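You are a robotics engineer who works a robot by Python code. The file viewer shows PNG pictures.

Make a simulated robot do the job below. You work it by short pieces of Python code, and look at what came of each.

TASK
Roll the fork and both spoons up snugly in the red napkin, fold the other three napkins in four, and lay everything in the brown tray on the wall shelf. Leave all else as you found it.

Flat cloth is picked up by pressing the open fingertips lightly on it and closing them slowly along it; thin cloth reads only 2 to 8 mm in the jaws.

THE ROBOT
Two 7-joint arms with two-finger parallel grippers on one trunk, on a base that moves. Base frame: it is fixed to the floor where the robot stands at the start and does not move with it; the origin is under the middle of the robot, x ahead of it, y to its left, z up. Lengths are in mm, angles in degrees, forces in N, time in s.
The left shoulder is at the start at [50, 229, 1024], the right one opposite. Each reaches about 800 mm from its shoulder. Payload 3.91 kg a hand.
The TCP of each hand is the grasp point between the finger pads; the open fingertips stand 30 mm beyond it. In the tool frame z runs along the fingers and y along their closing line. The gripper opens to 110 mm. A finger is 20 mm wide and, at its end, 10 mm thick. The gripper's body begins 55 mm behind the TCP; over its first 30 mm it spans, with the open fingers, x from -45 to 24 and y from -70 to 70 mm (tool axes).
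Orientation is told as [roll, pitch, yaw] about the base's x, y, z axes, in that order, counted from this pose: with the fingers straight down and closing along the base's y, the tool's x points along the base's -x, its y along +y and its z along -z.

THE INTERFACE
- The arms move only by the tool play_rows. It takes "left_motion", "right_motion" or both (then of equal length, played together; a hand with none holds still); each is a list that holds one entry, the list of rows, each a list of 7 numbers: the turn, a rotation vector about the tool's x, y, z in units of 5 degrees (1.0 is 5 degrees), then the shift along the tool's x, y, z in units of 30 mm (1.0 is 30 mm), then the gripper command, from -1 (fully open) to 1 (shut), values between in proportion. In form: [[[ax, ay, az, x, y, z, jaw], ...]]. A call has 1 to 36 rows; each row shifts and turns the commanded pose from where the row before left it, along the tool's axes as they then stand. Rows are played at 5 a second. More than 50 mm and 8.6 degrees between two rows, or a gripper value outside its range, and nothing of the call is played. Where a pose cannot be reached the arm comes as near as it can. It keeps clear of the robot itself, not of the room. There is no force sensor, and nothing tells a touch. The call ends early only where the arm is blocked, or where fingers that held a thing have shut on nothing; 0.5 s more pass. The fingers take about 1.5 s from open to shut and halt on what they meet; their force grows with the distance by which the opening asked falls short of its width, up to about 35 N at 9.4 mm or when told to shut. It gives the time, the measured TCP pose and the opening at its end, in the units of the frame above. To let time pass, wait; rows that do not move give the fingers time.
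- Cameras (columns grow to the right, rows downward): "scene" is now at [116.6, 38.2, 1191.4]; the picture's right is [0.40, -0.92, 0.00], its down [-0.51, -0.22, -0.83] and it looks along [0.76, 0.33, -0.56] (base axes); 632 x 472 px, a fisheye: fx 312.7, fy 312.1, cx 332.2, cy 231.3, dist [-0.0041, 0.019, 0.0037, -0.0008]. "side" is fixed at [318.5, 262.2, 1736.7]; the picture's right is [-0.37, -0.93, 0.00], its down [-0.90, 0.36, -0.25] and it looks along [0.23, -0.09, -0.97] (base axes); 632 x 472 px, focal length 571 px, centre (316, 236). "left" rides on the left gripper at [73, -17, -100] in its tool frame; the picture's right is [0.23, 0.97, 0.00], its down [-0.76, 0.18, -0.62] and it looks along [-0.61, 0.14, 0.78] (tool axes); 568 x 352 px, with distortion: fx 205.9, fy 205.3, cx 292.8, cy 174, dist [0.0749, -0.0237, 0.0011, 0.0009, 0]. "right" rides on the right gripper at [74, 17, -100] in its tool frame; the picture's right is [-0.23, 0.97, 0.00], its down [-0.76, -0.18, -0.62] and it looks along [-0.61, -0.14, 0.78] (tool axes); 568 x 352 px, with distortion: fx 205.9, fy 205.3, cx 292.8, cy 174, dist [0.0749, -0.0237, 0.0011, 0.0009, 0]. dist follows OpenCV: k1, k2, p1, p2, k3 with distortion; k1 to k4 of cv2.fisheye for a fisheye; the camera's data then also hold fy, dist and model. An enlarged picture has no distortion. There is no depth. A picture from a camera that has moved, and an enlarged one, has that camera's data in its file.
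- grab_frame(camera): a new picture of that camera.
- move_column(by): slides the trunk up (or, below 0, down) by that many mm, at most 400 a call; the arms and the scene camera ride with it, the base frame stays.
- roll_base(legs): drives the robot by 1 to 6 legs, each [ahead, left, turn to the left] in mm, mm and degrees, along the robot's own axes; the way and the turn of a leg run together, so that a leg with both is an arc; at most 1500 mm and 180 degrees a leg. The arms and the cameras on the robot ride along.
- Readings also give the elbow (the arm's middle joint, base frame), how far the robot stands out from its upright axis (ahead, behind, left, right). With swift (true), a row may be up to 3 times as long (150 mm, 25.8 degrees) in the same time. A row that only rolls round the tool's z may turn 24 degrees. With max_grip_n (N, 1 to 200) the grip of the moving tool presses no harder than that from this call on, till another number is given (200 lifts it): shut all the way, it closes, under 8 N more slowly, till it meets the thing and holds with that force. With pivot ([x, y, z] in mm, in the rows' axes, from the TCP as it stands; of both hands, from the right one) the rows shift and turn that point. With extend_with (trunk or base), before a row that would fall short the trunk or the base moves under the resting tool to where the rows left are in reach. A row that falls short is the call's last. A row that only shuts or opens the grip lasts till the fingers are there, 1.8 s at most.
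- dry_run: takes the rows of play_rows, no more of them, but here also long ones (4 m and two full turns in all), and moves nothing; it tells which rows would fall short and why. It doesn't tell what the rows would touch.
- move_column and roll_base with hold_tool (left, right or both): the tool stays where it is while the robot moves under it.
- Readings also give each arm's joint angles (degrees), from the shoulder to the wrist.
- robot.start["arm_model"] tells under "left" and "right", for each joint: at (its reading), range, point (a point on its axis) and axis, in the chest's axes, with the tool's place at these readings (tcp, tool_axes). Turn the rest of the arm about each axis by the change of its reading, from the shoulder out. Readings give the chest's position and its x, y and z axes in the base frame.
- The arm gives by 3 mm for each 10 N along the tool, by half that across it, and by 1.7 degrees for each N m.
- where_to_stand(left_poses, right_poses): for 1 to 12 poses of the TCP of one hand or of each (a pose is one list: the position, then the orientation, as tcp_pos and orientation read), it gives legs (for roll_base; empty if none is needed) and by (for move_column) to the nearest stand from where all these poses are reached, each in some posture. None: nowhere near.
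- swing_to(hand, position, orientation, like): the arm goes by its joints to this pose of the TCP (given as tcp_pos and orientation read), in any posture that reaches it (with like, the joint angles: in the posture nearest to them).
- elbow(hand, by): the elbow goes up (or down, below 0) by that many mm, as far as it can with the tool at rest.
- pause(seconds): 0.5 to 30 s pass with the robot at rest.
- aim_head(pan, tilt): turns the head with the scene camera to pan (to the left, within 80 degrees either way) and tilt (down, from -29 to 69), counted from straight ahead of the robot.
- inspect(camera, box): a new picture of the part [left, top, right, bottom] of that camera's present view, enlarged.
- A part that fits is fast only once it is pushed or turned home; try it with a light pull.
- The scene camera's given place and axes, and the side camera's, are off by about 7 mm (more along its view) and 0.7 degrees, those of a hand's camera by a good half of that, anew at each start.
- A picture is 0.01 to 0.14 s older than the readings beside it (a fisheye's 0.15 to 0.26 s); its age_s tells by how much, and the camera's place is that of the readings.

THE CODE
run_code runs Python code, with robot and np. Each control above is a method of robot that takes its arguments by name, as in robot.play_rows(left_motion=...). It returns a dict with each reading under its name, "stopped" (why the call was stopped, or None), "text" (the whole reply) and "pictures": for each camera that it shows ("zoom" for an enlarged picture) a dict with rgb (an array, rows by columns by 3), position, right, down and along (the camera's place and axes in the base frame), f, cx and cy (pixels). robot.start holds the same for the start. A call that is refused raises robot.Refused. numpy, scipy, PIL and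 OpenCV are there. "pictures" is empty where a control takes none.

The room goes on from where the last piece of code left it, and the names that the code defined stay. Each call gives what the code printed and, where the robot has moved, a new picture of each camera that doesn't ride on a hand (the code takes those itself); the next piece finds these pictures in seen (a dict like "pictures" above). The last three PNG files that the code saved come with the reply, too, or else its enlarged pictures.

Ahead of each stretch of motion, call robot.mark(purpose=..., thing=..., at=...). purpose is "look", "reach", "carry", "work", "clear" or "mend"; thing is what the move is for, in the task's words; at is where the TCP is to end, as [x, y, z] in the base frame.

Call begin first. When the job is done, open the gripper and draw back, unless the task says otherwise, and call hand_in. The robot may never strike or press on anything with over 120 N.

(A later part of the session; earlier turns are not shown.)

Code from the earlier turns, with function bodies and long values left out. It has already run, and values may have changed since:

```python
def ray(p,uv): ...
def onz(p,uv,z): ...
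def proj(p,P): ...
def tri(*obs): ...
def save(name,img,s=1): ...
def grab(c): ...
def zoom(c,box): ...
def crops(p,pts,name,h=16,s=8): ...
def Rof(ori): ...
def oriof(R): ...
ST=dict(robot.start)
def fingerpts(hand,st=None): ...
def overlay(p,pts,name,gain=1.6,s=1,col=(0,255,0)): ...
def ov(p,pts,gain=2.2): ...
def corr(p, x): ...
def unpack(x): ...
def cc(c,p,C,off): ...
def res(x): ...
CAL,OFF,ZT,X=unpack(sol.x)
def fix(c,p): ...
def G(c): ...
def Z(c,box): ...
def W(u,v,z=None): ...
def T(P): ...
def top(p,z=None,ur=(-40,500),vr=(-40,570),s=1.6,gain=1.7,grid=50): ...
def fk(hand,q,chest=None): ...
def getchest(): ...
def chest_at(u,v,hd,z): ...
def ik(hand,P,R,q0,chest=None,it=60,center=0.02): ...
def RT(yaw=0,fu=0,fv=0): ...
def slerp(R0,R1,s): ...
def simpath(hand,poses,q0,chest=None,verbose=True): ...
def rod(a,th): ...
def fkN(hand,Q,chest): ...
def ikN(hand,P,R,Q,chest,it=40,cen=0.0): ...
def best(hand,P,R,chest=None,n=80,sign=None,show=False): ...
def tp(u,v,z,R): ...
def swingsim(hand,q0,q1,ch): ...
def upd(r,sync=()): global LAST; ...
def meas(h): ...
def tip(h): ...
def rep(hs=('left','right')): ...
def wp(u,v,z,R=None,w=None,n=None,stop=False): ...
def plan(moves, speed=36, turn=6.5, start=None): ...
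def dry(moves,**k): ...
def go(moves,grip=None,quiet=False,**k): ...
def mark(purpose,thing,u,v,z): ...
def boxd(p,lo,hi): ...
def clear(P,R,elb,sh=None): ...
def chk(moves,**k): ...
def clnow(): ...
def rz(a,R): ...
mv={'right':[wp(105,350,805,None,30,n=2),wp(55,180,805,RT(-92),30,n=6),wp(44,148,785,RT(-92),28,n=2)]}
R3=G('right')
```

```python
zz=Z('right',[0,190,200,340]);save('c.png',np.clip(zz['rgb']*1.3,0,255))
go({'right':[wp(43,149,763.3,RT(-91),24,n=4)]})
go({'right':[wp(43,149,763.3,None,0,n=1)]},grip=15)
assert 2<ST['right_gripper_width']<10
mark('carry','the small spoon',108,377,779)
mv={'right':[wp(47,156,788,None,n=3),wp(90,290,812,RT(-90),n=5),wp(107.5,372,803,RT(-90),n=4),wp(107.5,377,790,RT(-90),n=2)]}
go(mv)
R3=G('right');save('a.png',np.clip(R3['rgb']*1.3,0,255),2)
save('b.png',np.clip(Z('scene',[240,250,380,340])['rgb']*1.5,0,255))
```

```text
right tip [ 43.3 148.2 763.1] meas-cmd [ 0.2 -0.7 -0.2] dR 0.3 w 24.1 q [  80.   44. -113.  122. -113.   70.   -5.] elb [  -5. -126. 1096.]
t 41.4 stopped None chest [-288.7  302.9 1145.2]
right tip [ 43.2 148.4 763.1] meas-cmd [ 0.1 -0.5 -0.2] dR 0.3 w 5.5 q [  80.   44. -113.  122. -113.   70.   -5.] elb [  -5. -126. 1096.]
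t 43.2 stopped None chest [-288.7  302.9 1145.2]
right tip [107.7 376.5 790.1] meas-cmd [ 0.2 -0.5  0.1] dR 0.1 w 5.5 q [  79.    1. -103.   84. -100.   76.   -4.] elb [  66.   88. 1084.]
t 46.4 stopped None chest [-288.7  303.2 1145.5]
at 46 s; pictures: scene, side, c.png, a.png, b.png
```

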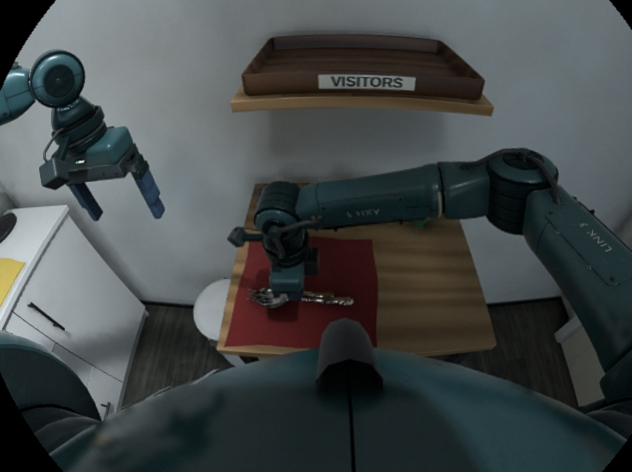

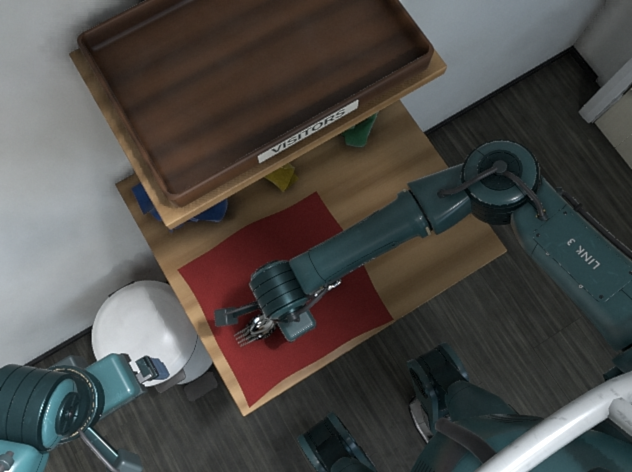

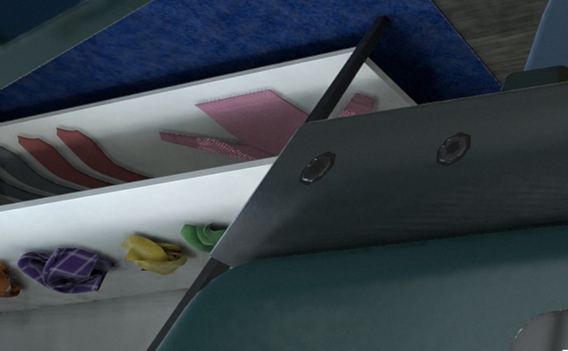

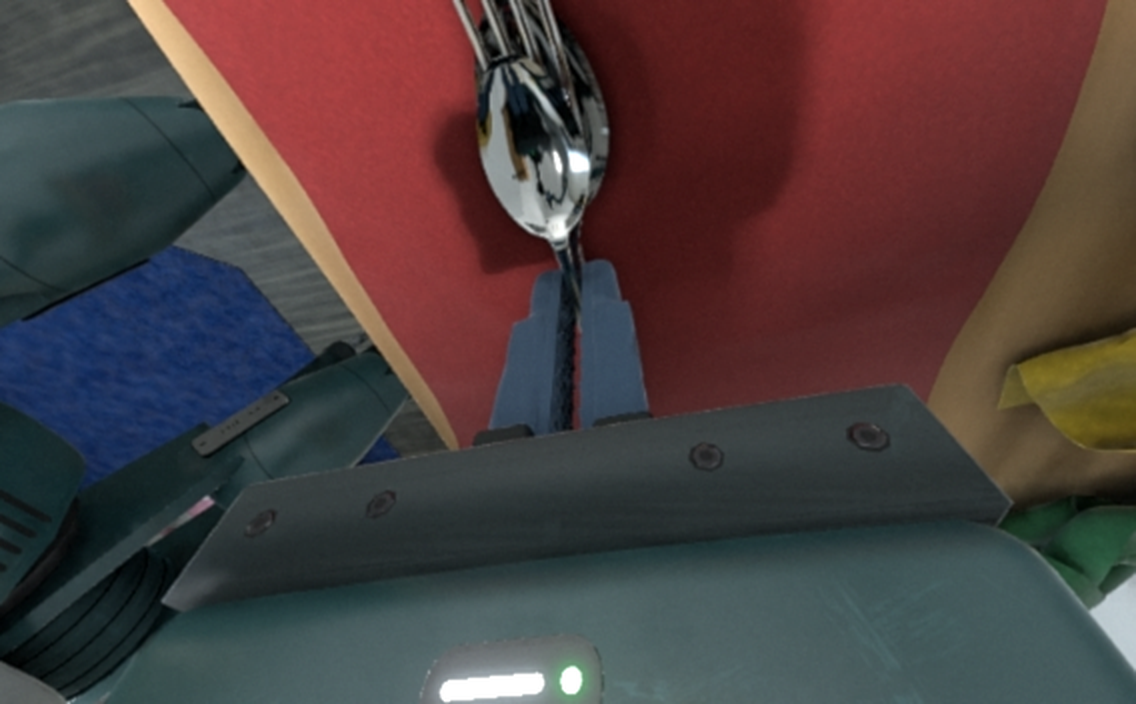

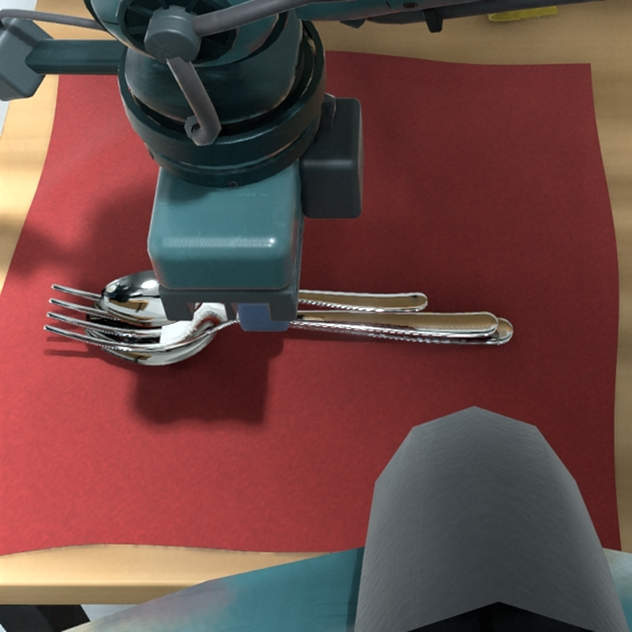

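```python
go({'right':[wp(107.5,377,779,None,n=3)]})
mark('clear','the small spoon',95,355,810)
go({'right':[wp(107.5,377,779,None,24,n=3)]},quiet=True)
mark('reach','the red napkin',27,268,790)
go({'right':[wp(103,368,808,None,28,n=2),wp(45,285,808,RT(-90),30,n=4),wp(27,268,790,RT(-90),30,n=2)]})
save('b.png',np.clip(Z('scene',[220,230,390,360])['rgb']*1.5,0,255))
P,R=tp(30,480,835,RT(-90))
q2,_=best('left',P,R,sign=-1,show=True);swingsim('left',np.array(ST['left_joint angles']),q2,getchest())
```

```text
right tip [108.3 376.9 781.7] meas-cmd [ 0.7 -0.2  2.7] dR 0.2 w 5.5 q [  79.    1. -103.   84. -100.   75.   -4.] elb [  65.   89. 1080.]
t 47.2 stopped None chest [-289.2  303.  1145.6]
right tip [ 27.3 267.5 789.4] meas-cmd [ 0.3 -0.5 -0.6] dR 0.1 w 30.7 q [  81.   21. -108.  116. -108.   75.    9.] elb [  54.  -19. 1095.]
t 50.2 stopped None chest [-288.7  303.2 1145.7]
left [  91.   51. -111.  131.   76.  -74.   -8.] margin 13 elbow [ -30.  762. 1142.]
  tip [  94.  614. 1021.] wr [  93.  614. 1241.] elb [-144.  794. 1284.] cam [   8.  613. 1151.]
  tip [  75.  669. 1000.] wr [  69.  674. 1220.] elb [-192.  818. 1259.] cam [ -14.  668. 1128.]
  tip [ 56. 687. 963.] wr [  49.  708. 1182.] elb [-222.  834. 1216.] cam [ -33.  698. 1090.]
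  tip [ 46. 668. 922.] wr [  41.  709. 1138.] elb [-227.  842. 1168.] cam [ -42.  701. 1046.]
  tip [ 44. 622. 888.] wr [  44.  680. 1100.] elb [-209.  841. 1123.] cam [ -37.  681. 1006.]
  tip [ 44. 564. 865.] wr [  51.  630. 1075.] elb [-171.  831. 1094.] cam [-23. 648. 978.]
  tip [ 39. 511. 852.] wr [  53.  570. 1063.] elb [-122.  814. 1086.] cam [ -5. 611. 962.]
  tip [ 32. 480. 843.] wr [  45.  516. 1059.] elb [ -72.  790. 1102.] cam [ 12. 581. 959.]
  tip [ 30. 480. 835.] wr [  30.  480. 1055.] elb [ -30.  762. 1142.] cam [ 30. 565. 965.]
at 50 s; pictures: scene, side, b.png
```

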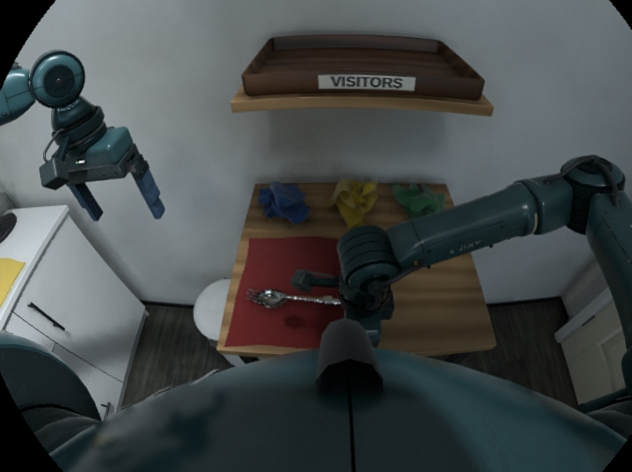

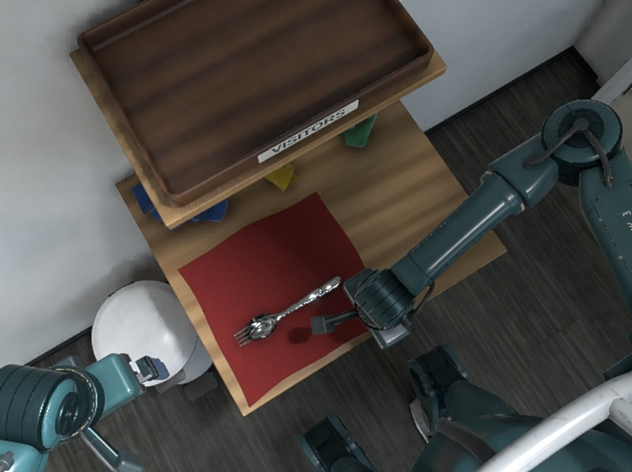

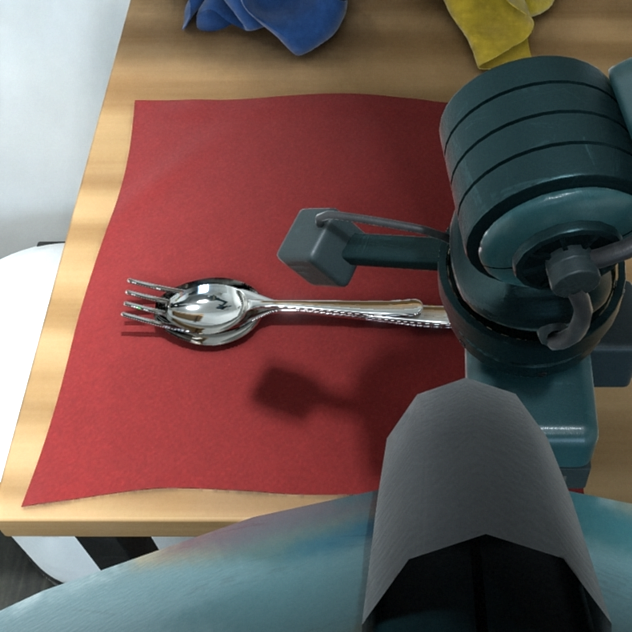

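```python
mark('reach','the red napkin',27,468,790)
r=upd(robot.swing_to(hand='left',position=[float(a) for a in P],orientation=[float(a) for a in oriof(R)],like=[float(a) for a in q2]),sync=('left',))
rep()
go({'left':[wp(28,468,790,RT(-90),30,n=5)]})
L3=G('left');R3=G('right')
e=np.array([W(0,v) for v in range(200,530,20)])
overlay(L3,np.vstack([fingerpts('left'),e,X[:4]]),'a.png',s=2,gain=1.3);overlay(R3,np.vstack([fingerpts('right'),e,X[:4]]),'b.png',s=2,gain=1.3)
save('c.png',np.hstack([top(L3,ur=(-30,150),vr=(400,540),s=4,gain=1.3,grid=20),top(R3,ur=(-30,150),vr=(200,340),s=4,gain=1.3,grid=20)]))
```

```text
left tip [ 30.4 479.9 835. ] meas-cmd [0. 0. 0.] dR 0.0 w 109.9 q [  89.   51. -109.  131.   76.  -76.   -8.] elb [ -32.  764. 1134.]
right tip [ 27.6 267.7 789.4] meas-cmd [ 0.5 -0.2 -0.6] dR 0.1 w 30.7 q [  82.   21. -108.  116. -107.   75.    9.] elb [  54.  -19. 1095.]
t 54.7 stopped None chest [-288.5  303.1 1144.6]
left tip [ 27.4 468.1 790.3] meas-cmd [-0.6  0.1  0.3] dR 0.1 w 29.6 q [  82.   47. -111.  128.   69.  -72.   -6.] elb [ -20.  748. 1108.]
t 56.1 stopped None chest [-288.5  303.2 1144.6]
at 56 s; pictures: scene, side, a.png, b.png, c.png
```

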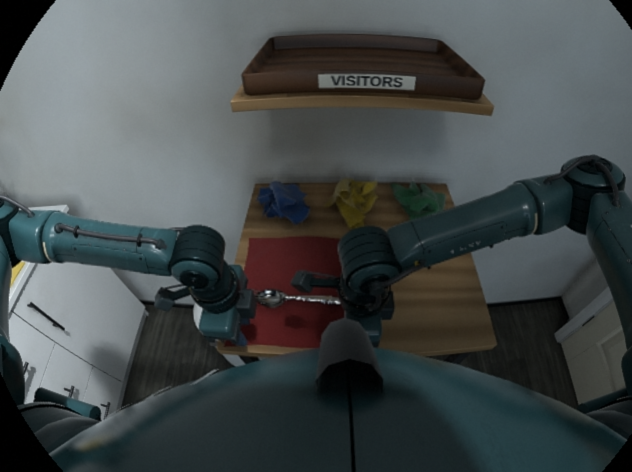

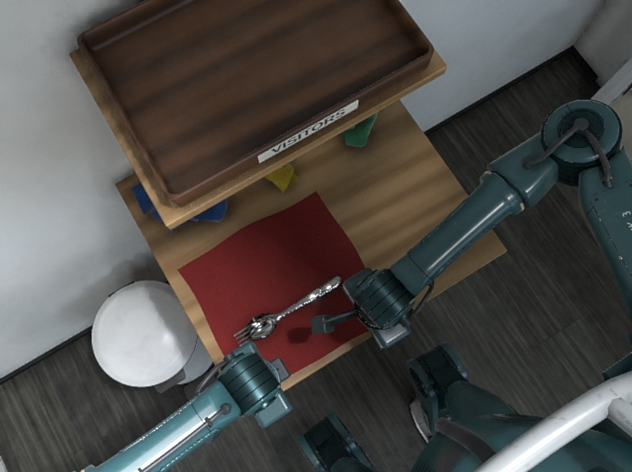

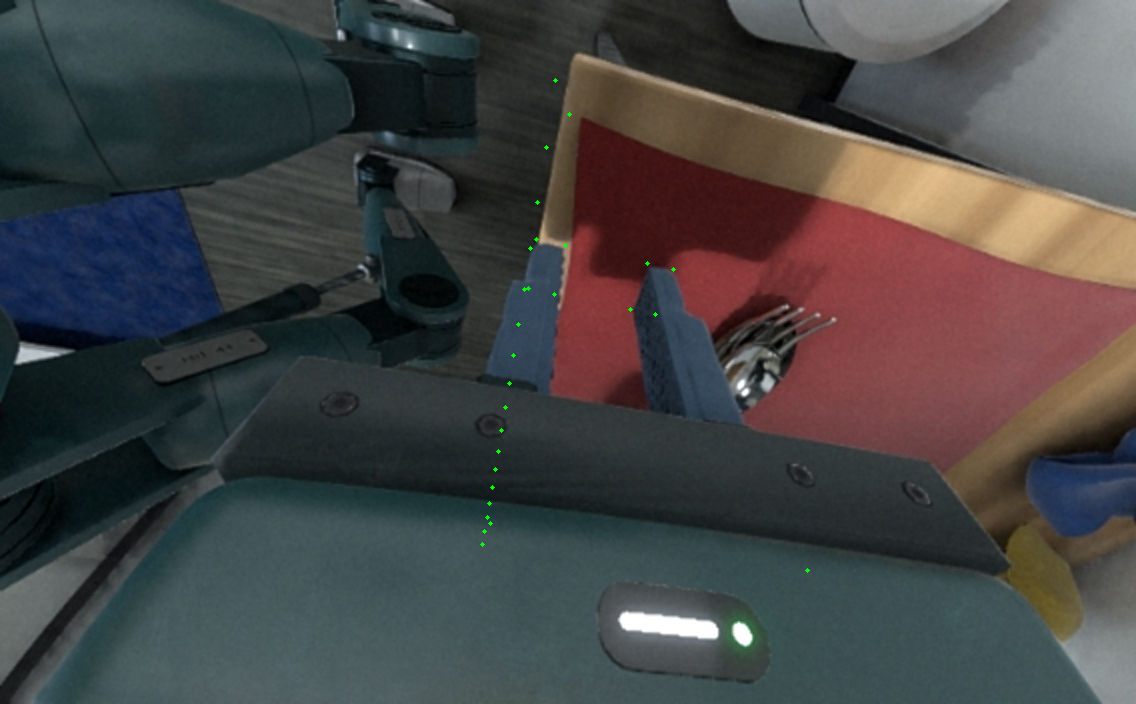

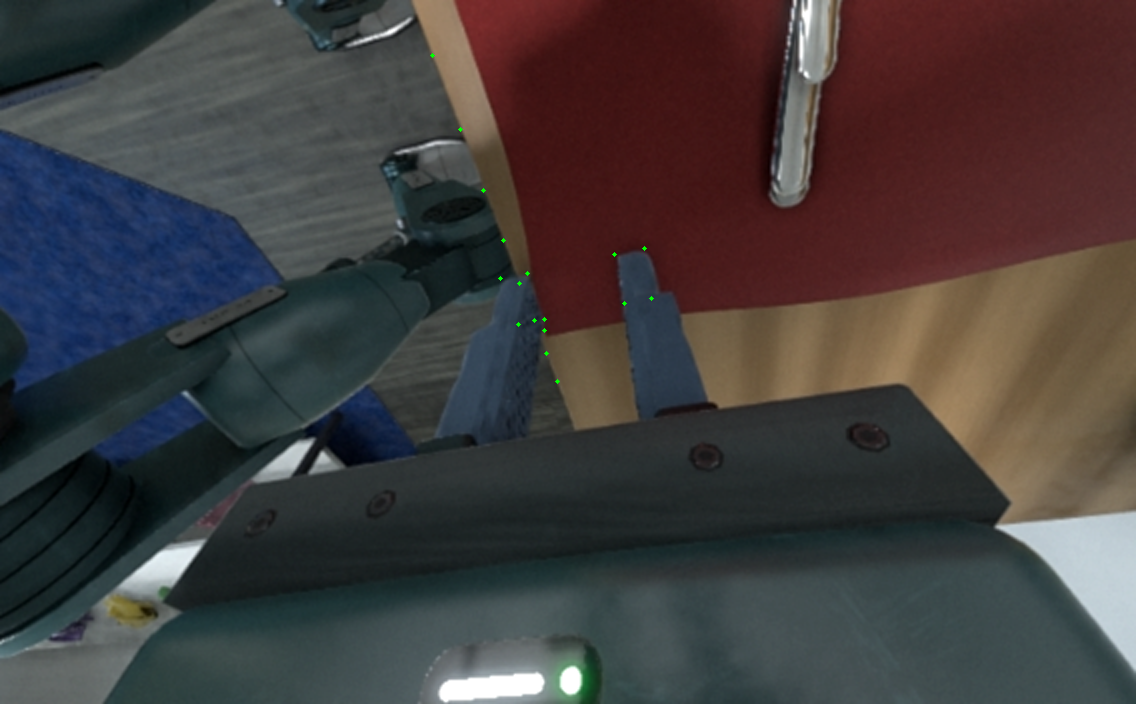

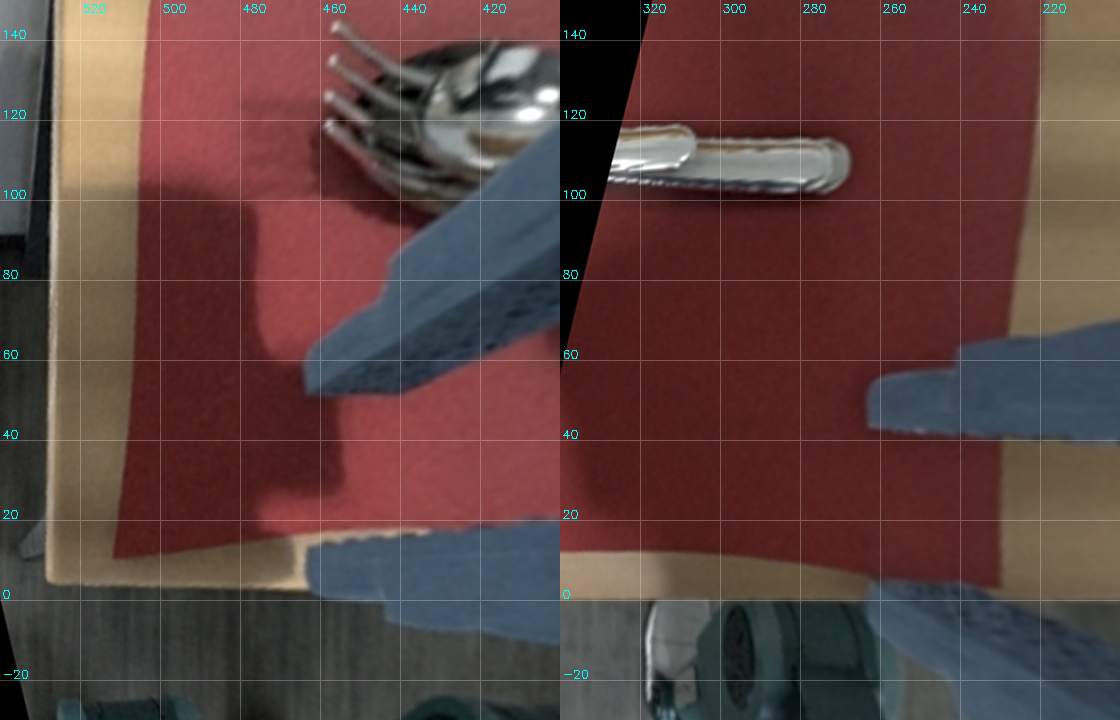

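```python
mark('reach','the red napkin',35,468,762)
go({'left':[wp(35,468,770,None,28,n=3),wp(35,468,762,None,28,n=2)],'right':[wp(26.5,268,770,None,28,n=3),wp(26.5,268,762,None,28,n=2)]})
def hands(name='a.png',gain=1.5,box=None):
    global LH,RH
    if box: LH=Z('left',box);RH=Z('right',box)
    else: LH=G('left');RH=G('right')
    save(name,np.clip(np.hstack([LH['rgb'],RH['rgb']])*gain,0,255),1.25)
hands(box=[200,80,390,200])
```

```text
left tip [ 34.  468.2 762.3] meas-cmd [-1.1  0.2  0.3] dR 0.1 w 29.6 q [  79.   46. -113.  123.   66.  -70.   -7.] elb [ -17.  742. 1094.]
right tip [ 26.8 267.6 763.1] meas-cmd [ 0.3 -0.4  1.1] dR 0.2 w 27.8 q [  79.   20. -111.  114. -111.   73.    9.] elb [  52.  -16. 1079.]
t 57.3 stopped None chest [-288.7  303.1 1144.7]
at 57 s; pictures: scene, side, a.png
```

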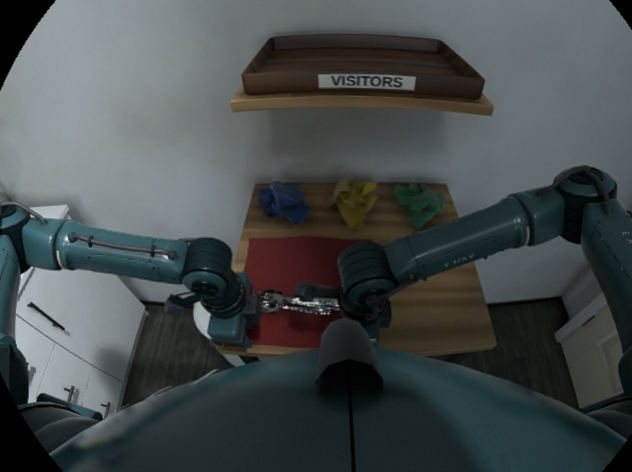

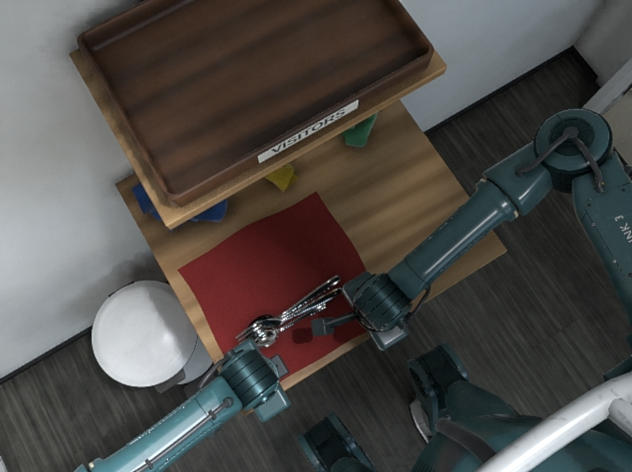

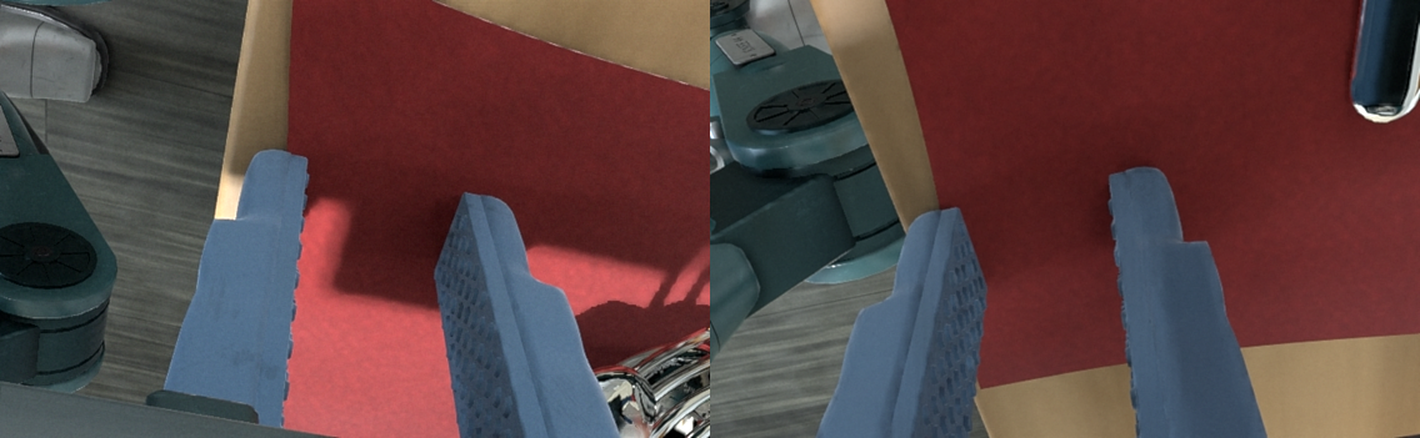

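```python
save('a.png',np.clip(Z('scene',[245,265,355,335])['rgb']*1.6,0,255))
save('b.png',top(Z('side',[220,250,370,370]),z=770,ur=(30,190),vr=(240,500),s=4,gain=1.3,grid=20))
hands('c.png')
```

```text
at 57 s; pictures: a.png, b.png, c.png
```

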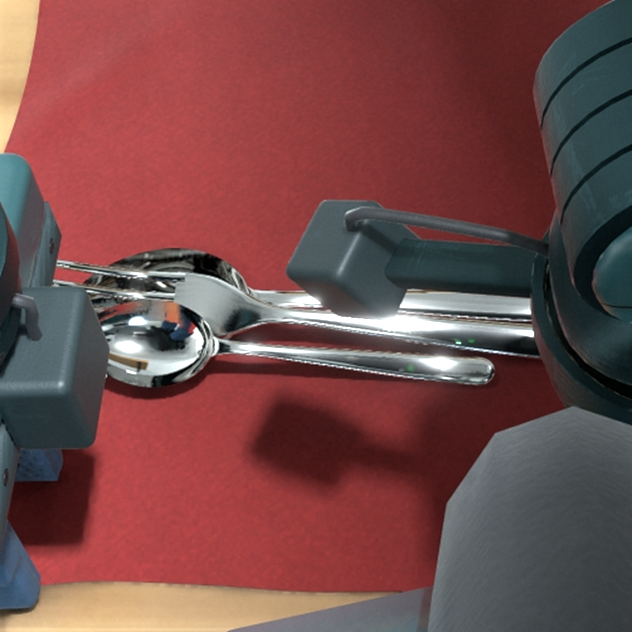

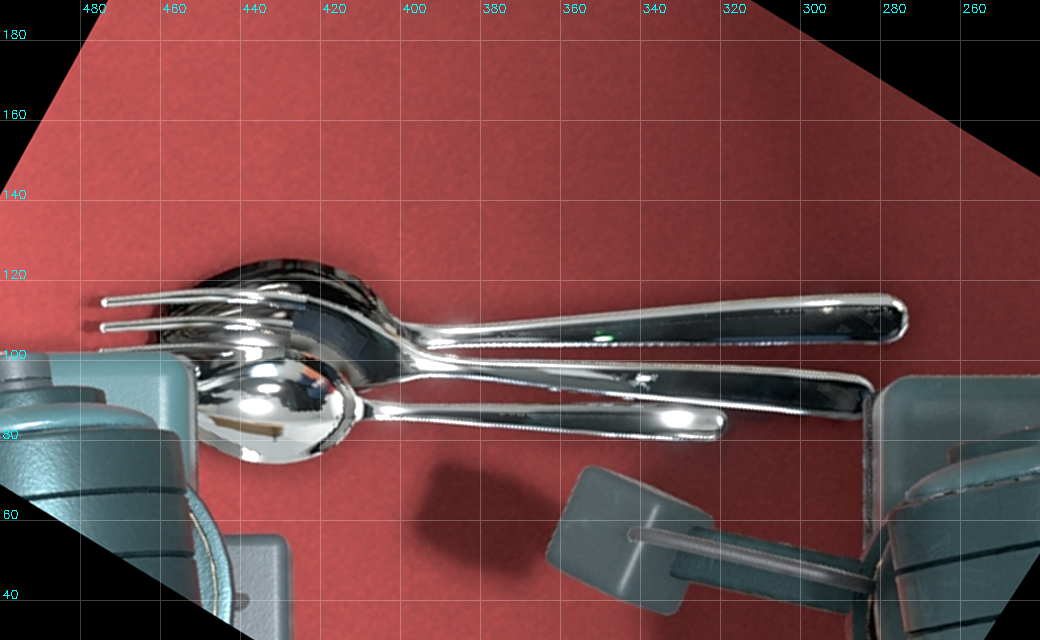

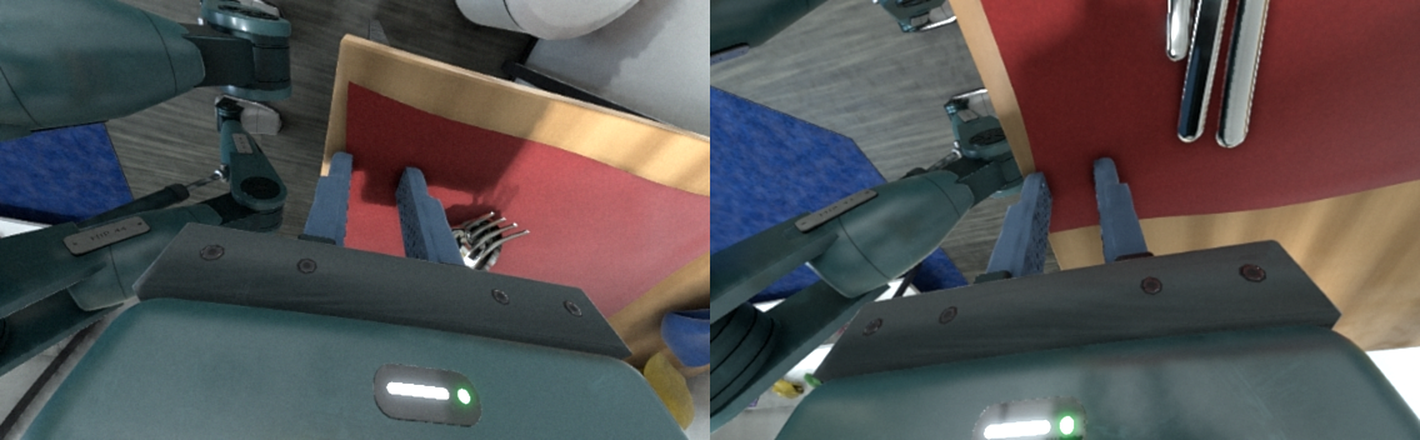

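```python
mark('work','the red napkin',47,468,761)
go({'left':[wp(35,468,760.5,None,28,n=1),wp(42.5,468,760.5,None,14,n=4),wp(47.5,468,761,None,0,n=2),wp(47.5,468,761,None,0,n=2)],
    'right':[wp(26.5,268,761.5,None,28,n=1),wp(33.5,268,761.5,None,14,n=4),wp(38.5,268,762,None,0,n=2),wp(38.5,268,762,None,0,n=2)]},grip=20)
hands(box=[200,80,390,200])
```

```text
left tip [ 47.1 467.8 761.3] meas-cmd [-0.2 -0.2  0.3] dR 0.2 w 2.0 q [  79.   45. -112.  121.   68.  -69.   -9.] elb [ -13.  740. 1094.]
right tip [ 39.1 268.2 763. ] meas-cmd [0.6 0.1 1. ] dR 0.3 w 1.7 q [  79.   21. -110.  112. -110.   72.    6.] elb [  51.  -17. 1080.]
t 64.4 stopped None chest [-288.8  303.3 1144.7]
at 64 s; pictures: scene, side, a.png
```

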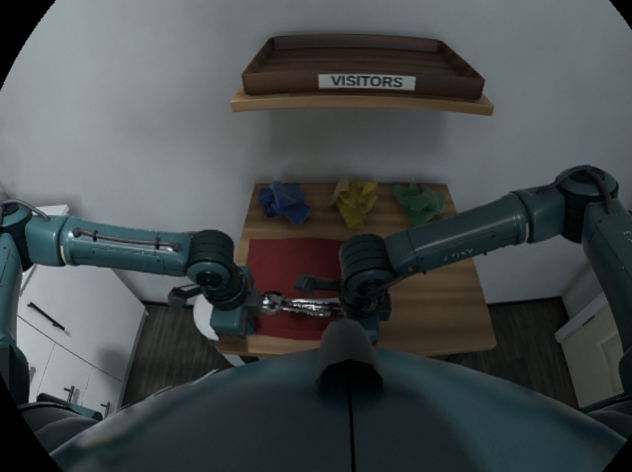

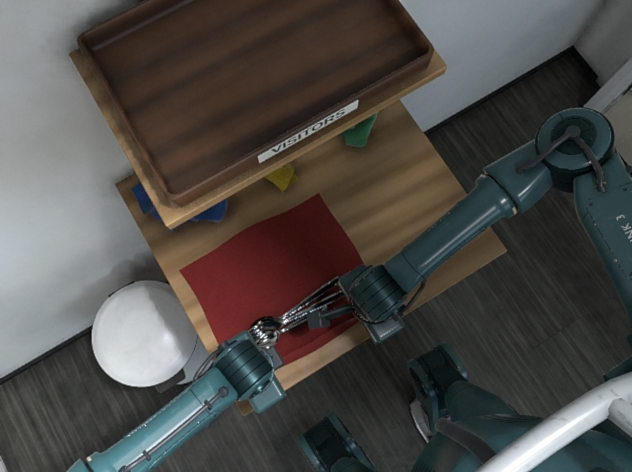

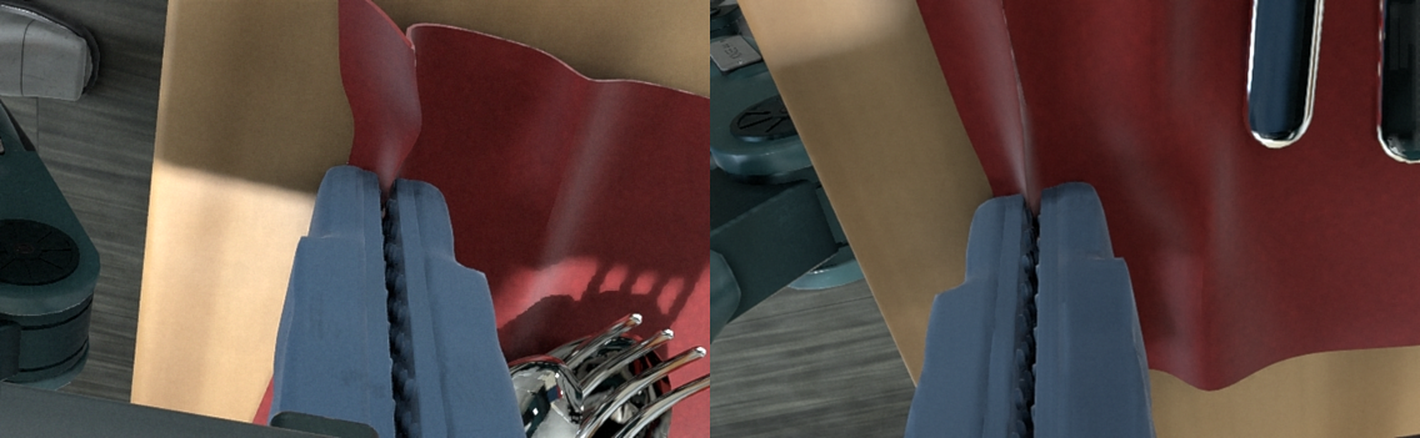

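```python
mark('work','the red napkin',128,468,795)
go({'left':[wp(54,468,783,n=3),wp(75,468,799,n=3),wp(103,468,799,n=3)],
    'right':[wp(48,268,786,n=3),wp(72,268,802,n=3),wp(103,268,798,n=3)]})
hands('a.png',box=[150,40,450,220])
save('b.png',np.clip(Z('scene',[220,235,390,365])['rgb']*1.6,0,255))
save('c.png',top(Z('side',[170,170,420,420]),z=770,ur=(-20,300),vr=(200,540),s=2.5,gain=1.3))
```

```text
left tip [102.3 467.5 799.6] meas-cmd [-0.8 -0.5  0.6] dR 0.1 w 2.0 q [  85.   43. -108.  113.   77.  -72.  -18.] elb [  -3.  732. 1116.]
right tip [103.  267.9 797.9] meas-cmd [ 0.1 -0.2 -0.1] dR 0.3 w 1.7 q [  83.   21. -105.  103. -101.   74.   -6.] elb [  55.  -17. 1102.]
t 66.7 stopped None chest [-288.6  303.2 1144.7]
at 67 s; pictures: scene, side, a.png, b.png, c.png
```

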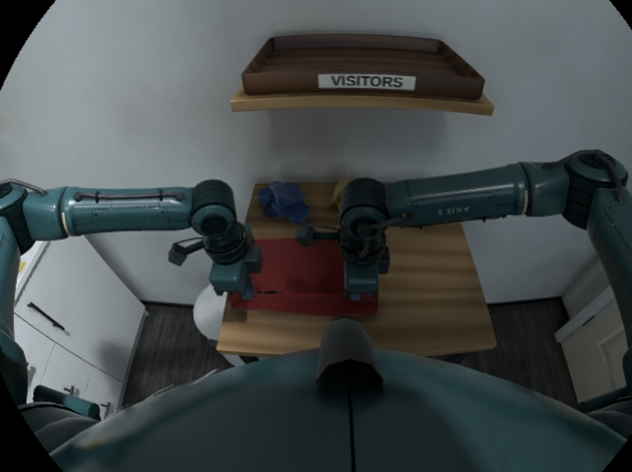

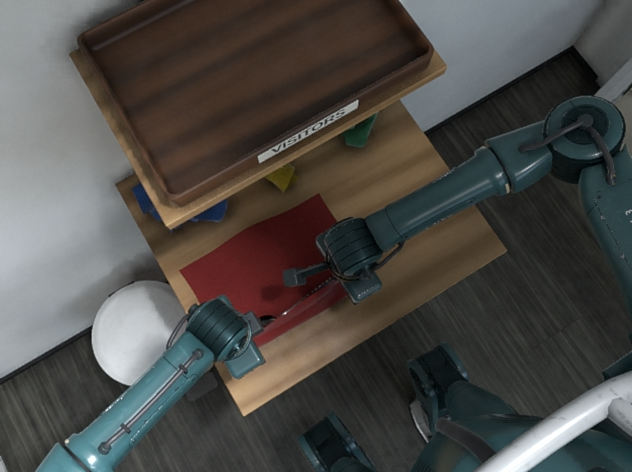

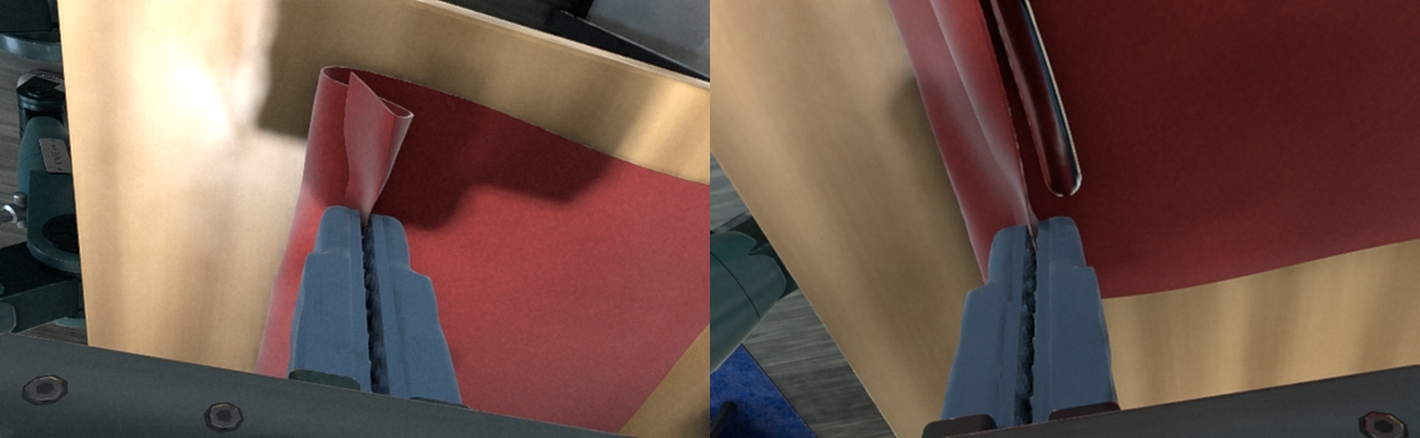

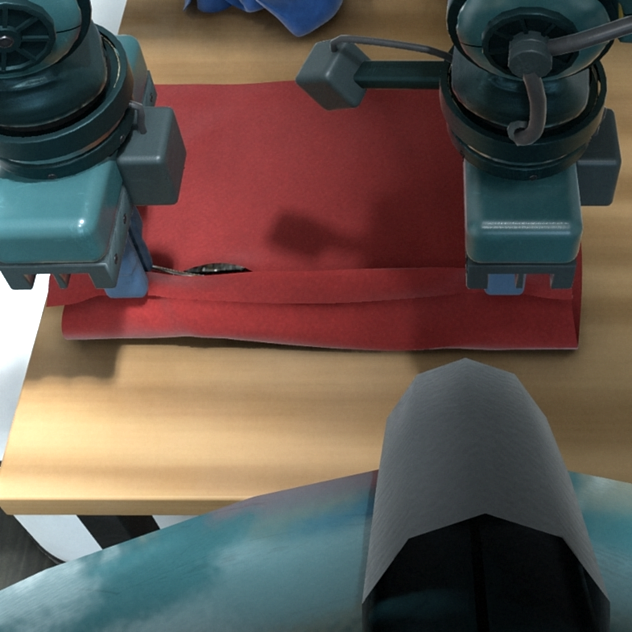

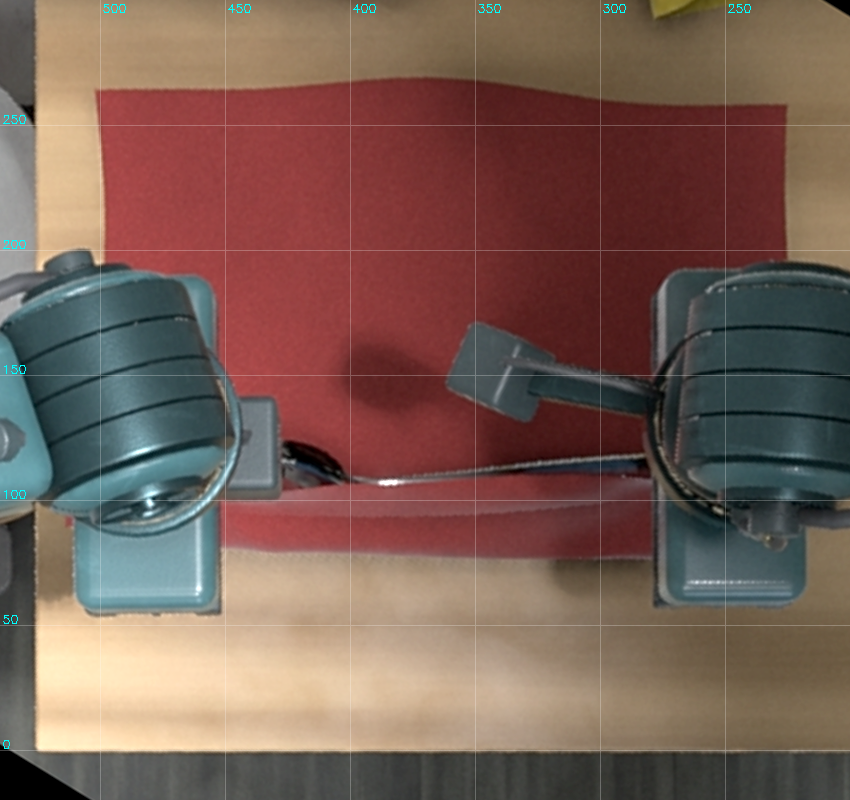

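```python
mv={'left':[wp(120,468,796,RT(-90,-14),n=4),wp(131,468,789,RT(-90,-30),n=4)],
    'right':[wp(118,268,792,RT(-90,-14),n=4),wp(128,268,780,RT(-90,-30),n=4)]}
chk(mv);go(mv)
hands('a.png',box=[150,40,450,220])
save('b.png',np.clip(Z('scene',[220,235,390,365])['rgb']*1.6,0,255))
save('c.png',top(Z('side',[170,170,420,420]),z=775,ur=(-20,300),vr=(200,540),s=2.5,gain=1.3))
```

```text
left min shelf clearance 51 at row 3 of 8 end 70 margin 25 err 0.0 q [  79.   28. -104.   74.  108.  -90.  -46.] elb [  38.  661. 1088.]
right min shelf clearance 55 at row 3 of 8 end 60 margin 24 err 0.0 q [  75.    9. -100.   62.  -73.   91.  -38.] elb [  60.   44. 1063.]
8 rows; every row is in reach
left tip [130.  467.3 789.1] meas-cmd [-1.  -0.6  0.1] dR 0.2 w 2.0 q [  79.   28. -104.   74.  107.  -90.  -46.] elb [  37.  662. 1087.]
right tip [128.5 267.9 780. ] meas-cmd [ 0.6 -0.3 -0.1] dR 0.3 w 1.7 q [ 75.  10. -99.  62. -74.  91. -38.] elb [  60.   43. 1061.]
t 68.6 stopped None chest [-288.5  303.3 1145.1]
at 69 s; pictures: scene, side, a.png, b.png, c.png
```

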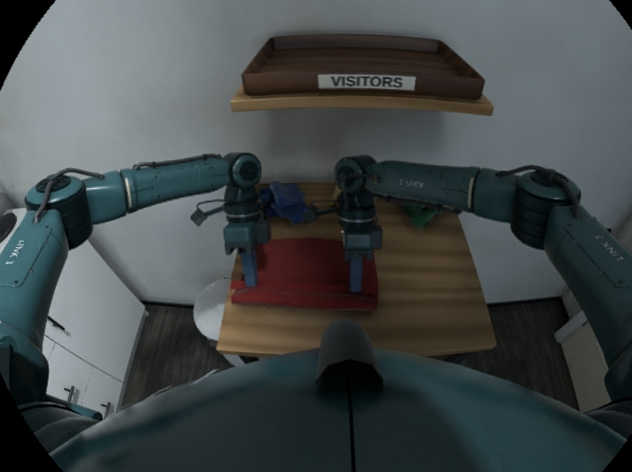

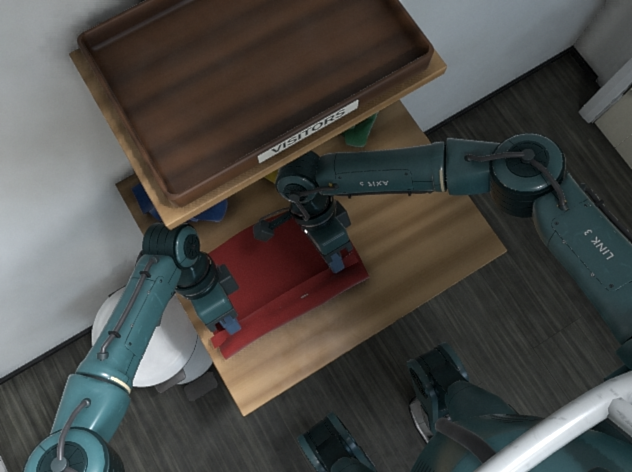

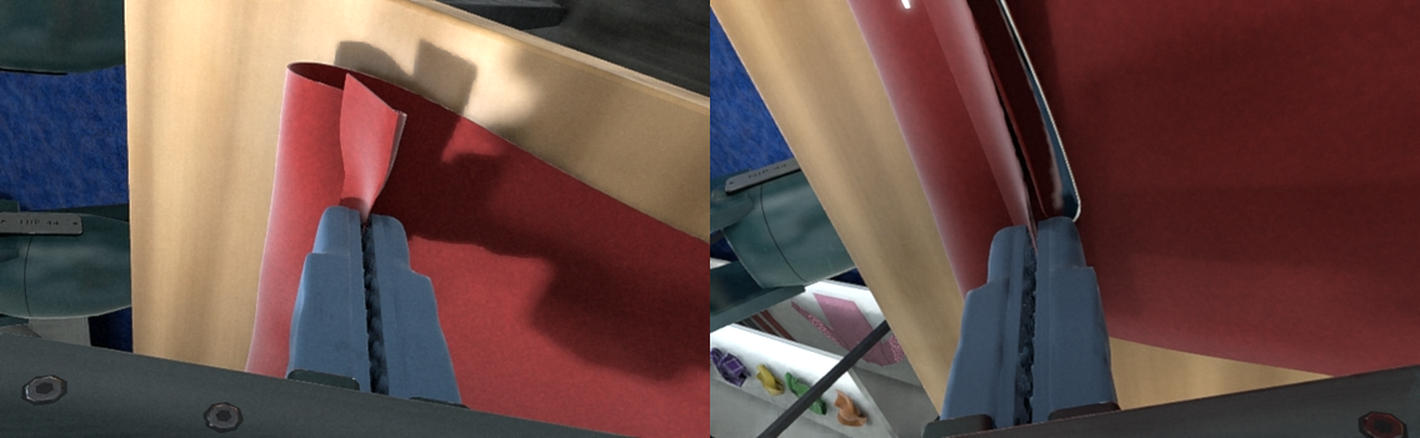

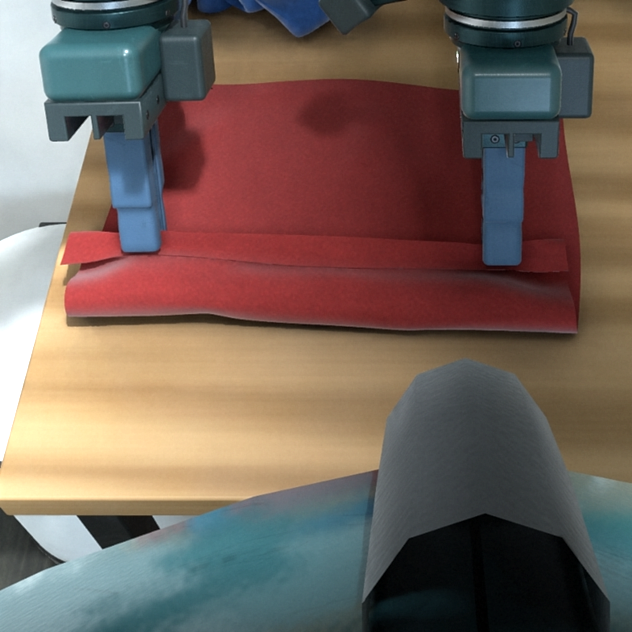

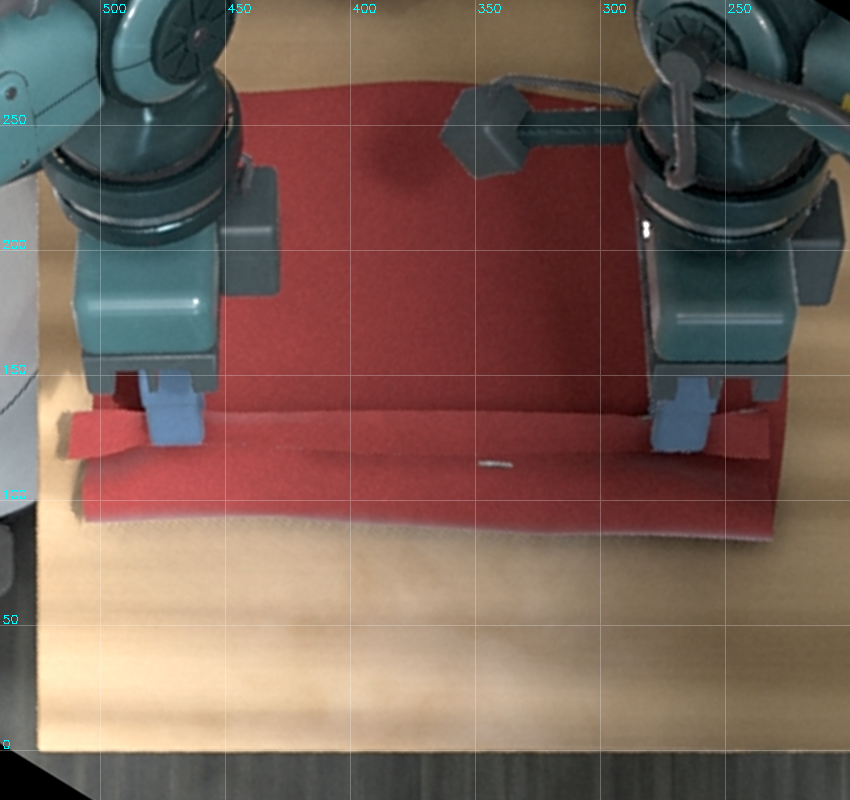

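```python
save('c.png',np.clip(Z('side',[275,275,335,320])['rgb']*1.4,0,255))
mark('clear','the red napkin',150,468,795)
go({'left':[wp(139,468,791,None,22,n=3)],'right':[wp(136,268,783,None,22,n=3)]})
hands('a.png',box=[150,40,450,220])
save('b.png',np.clip(Z('scene',[220,235,390,365])['rgb']*1.6,0,255))
```

```text
left tip [139.3 468.2 791.1] meas-cmd [0.3 0.2 0.1] dR 0.1 w 21.5 q [  79.   27. -104.   71.  108.  -91.  -48.] elb [  39.  657. 1087.]
right tip [136.5 267.4 782.6] meas-cmd [ 0.6 -0.8 -0.5] dR 0.3 w 22.0 q [ 75.   9. -99.  60. -74.  92. -40.] elb [  60.   49. 1063.]
t 69.8 stopped None chest [-288.5  303.2 1145.1]
at 70 s; pictures: scene, side, c.png, a.png, b.png
```

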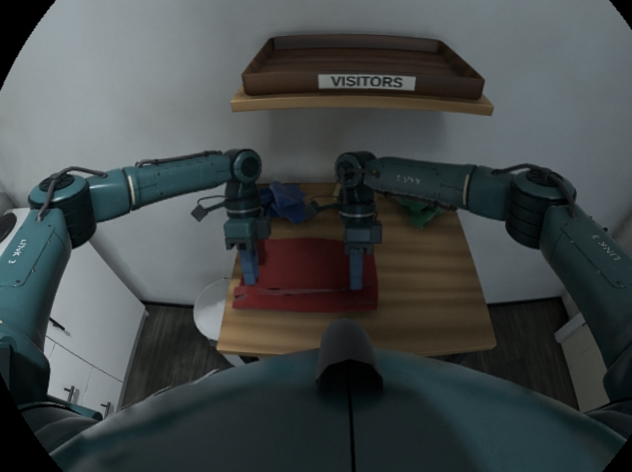

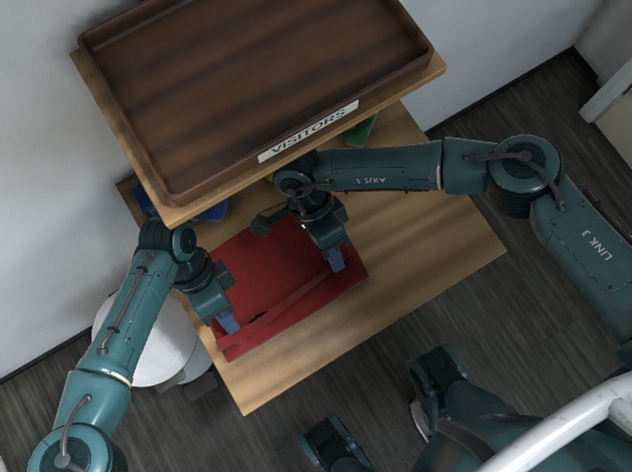

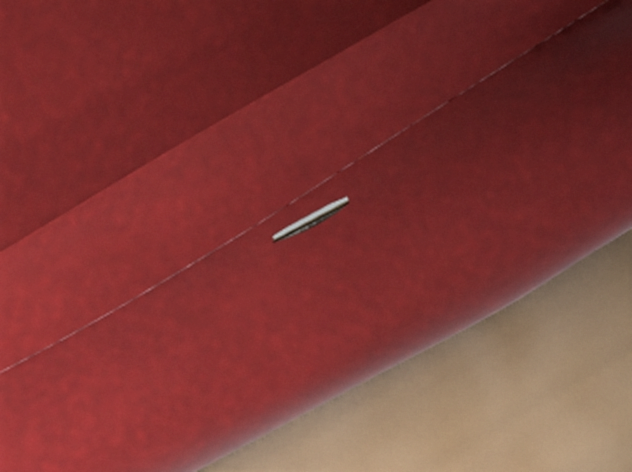

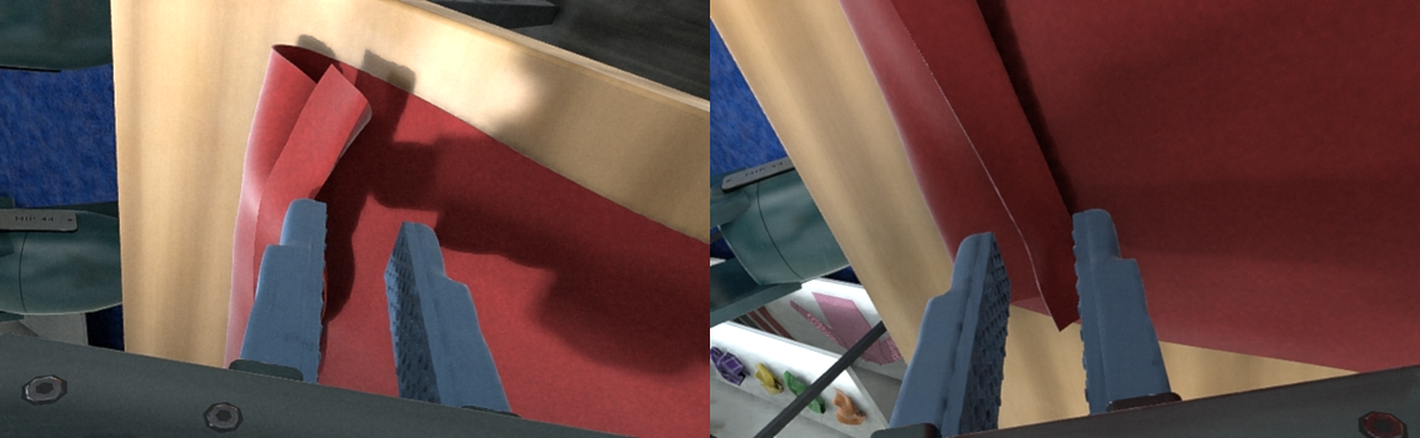

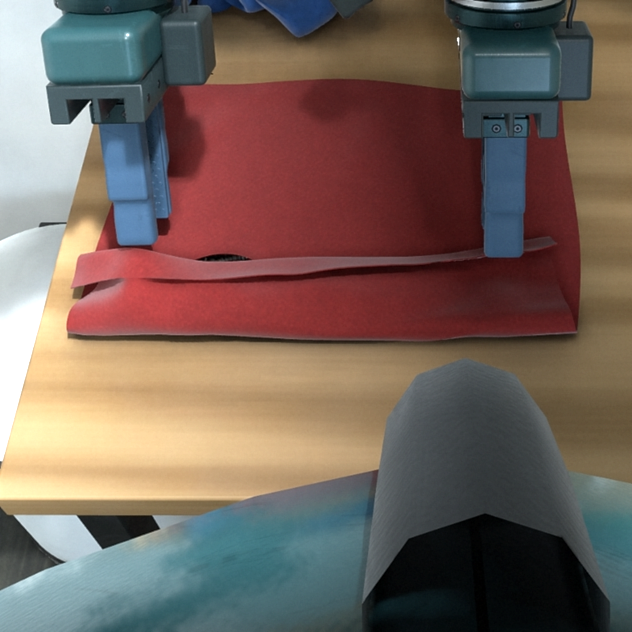

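```python
zl=Z('left',[215,40,335,150]);zr=Z('right',[200,0,380,200])
save('a.png',np.clip(np.hstack([zl['rgb'],zr['rgb']])*1.7,0,255),1.25)
zs1=Z('side',[190,230,390,380]);zc1=Z('scene',[220,235,390,365])
save('b.png',np.vstack([top(zs1,z=775,ur=(60,180),vr=(215,530),s=3.5,gain=1.4,grid=20),top(zc1,z=775,ur=(60,180),vr=(215,530),s=3.5,gain=1.6,grid=20)]))
```

```text
at 70 s; pictures: a.png, b.png
```

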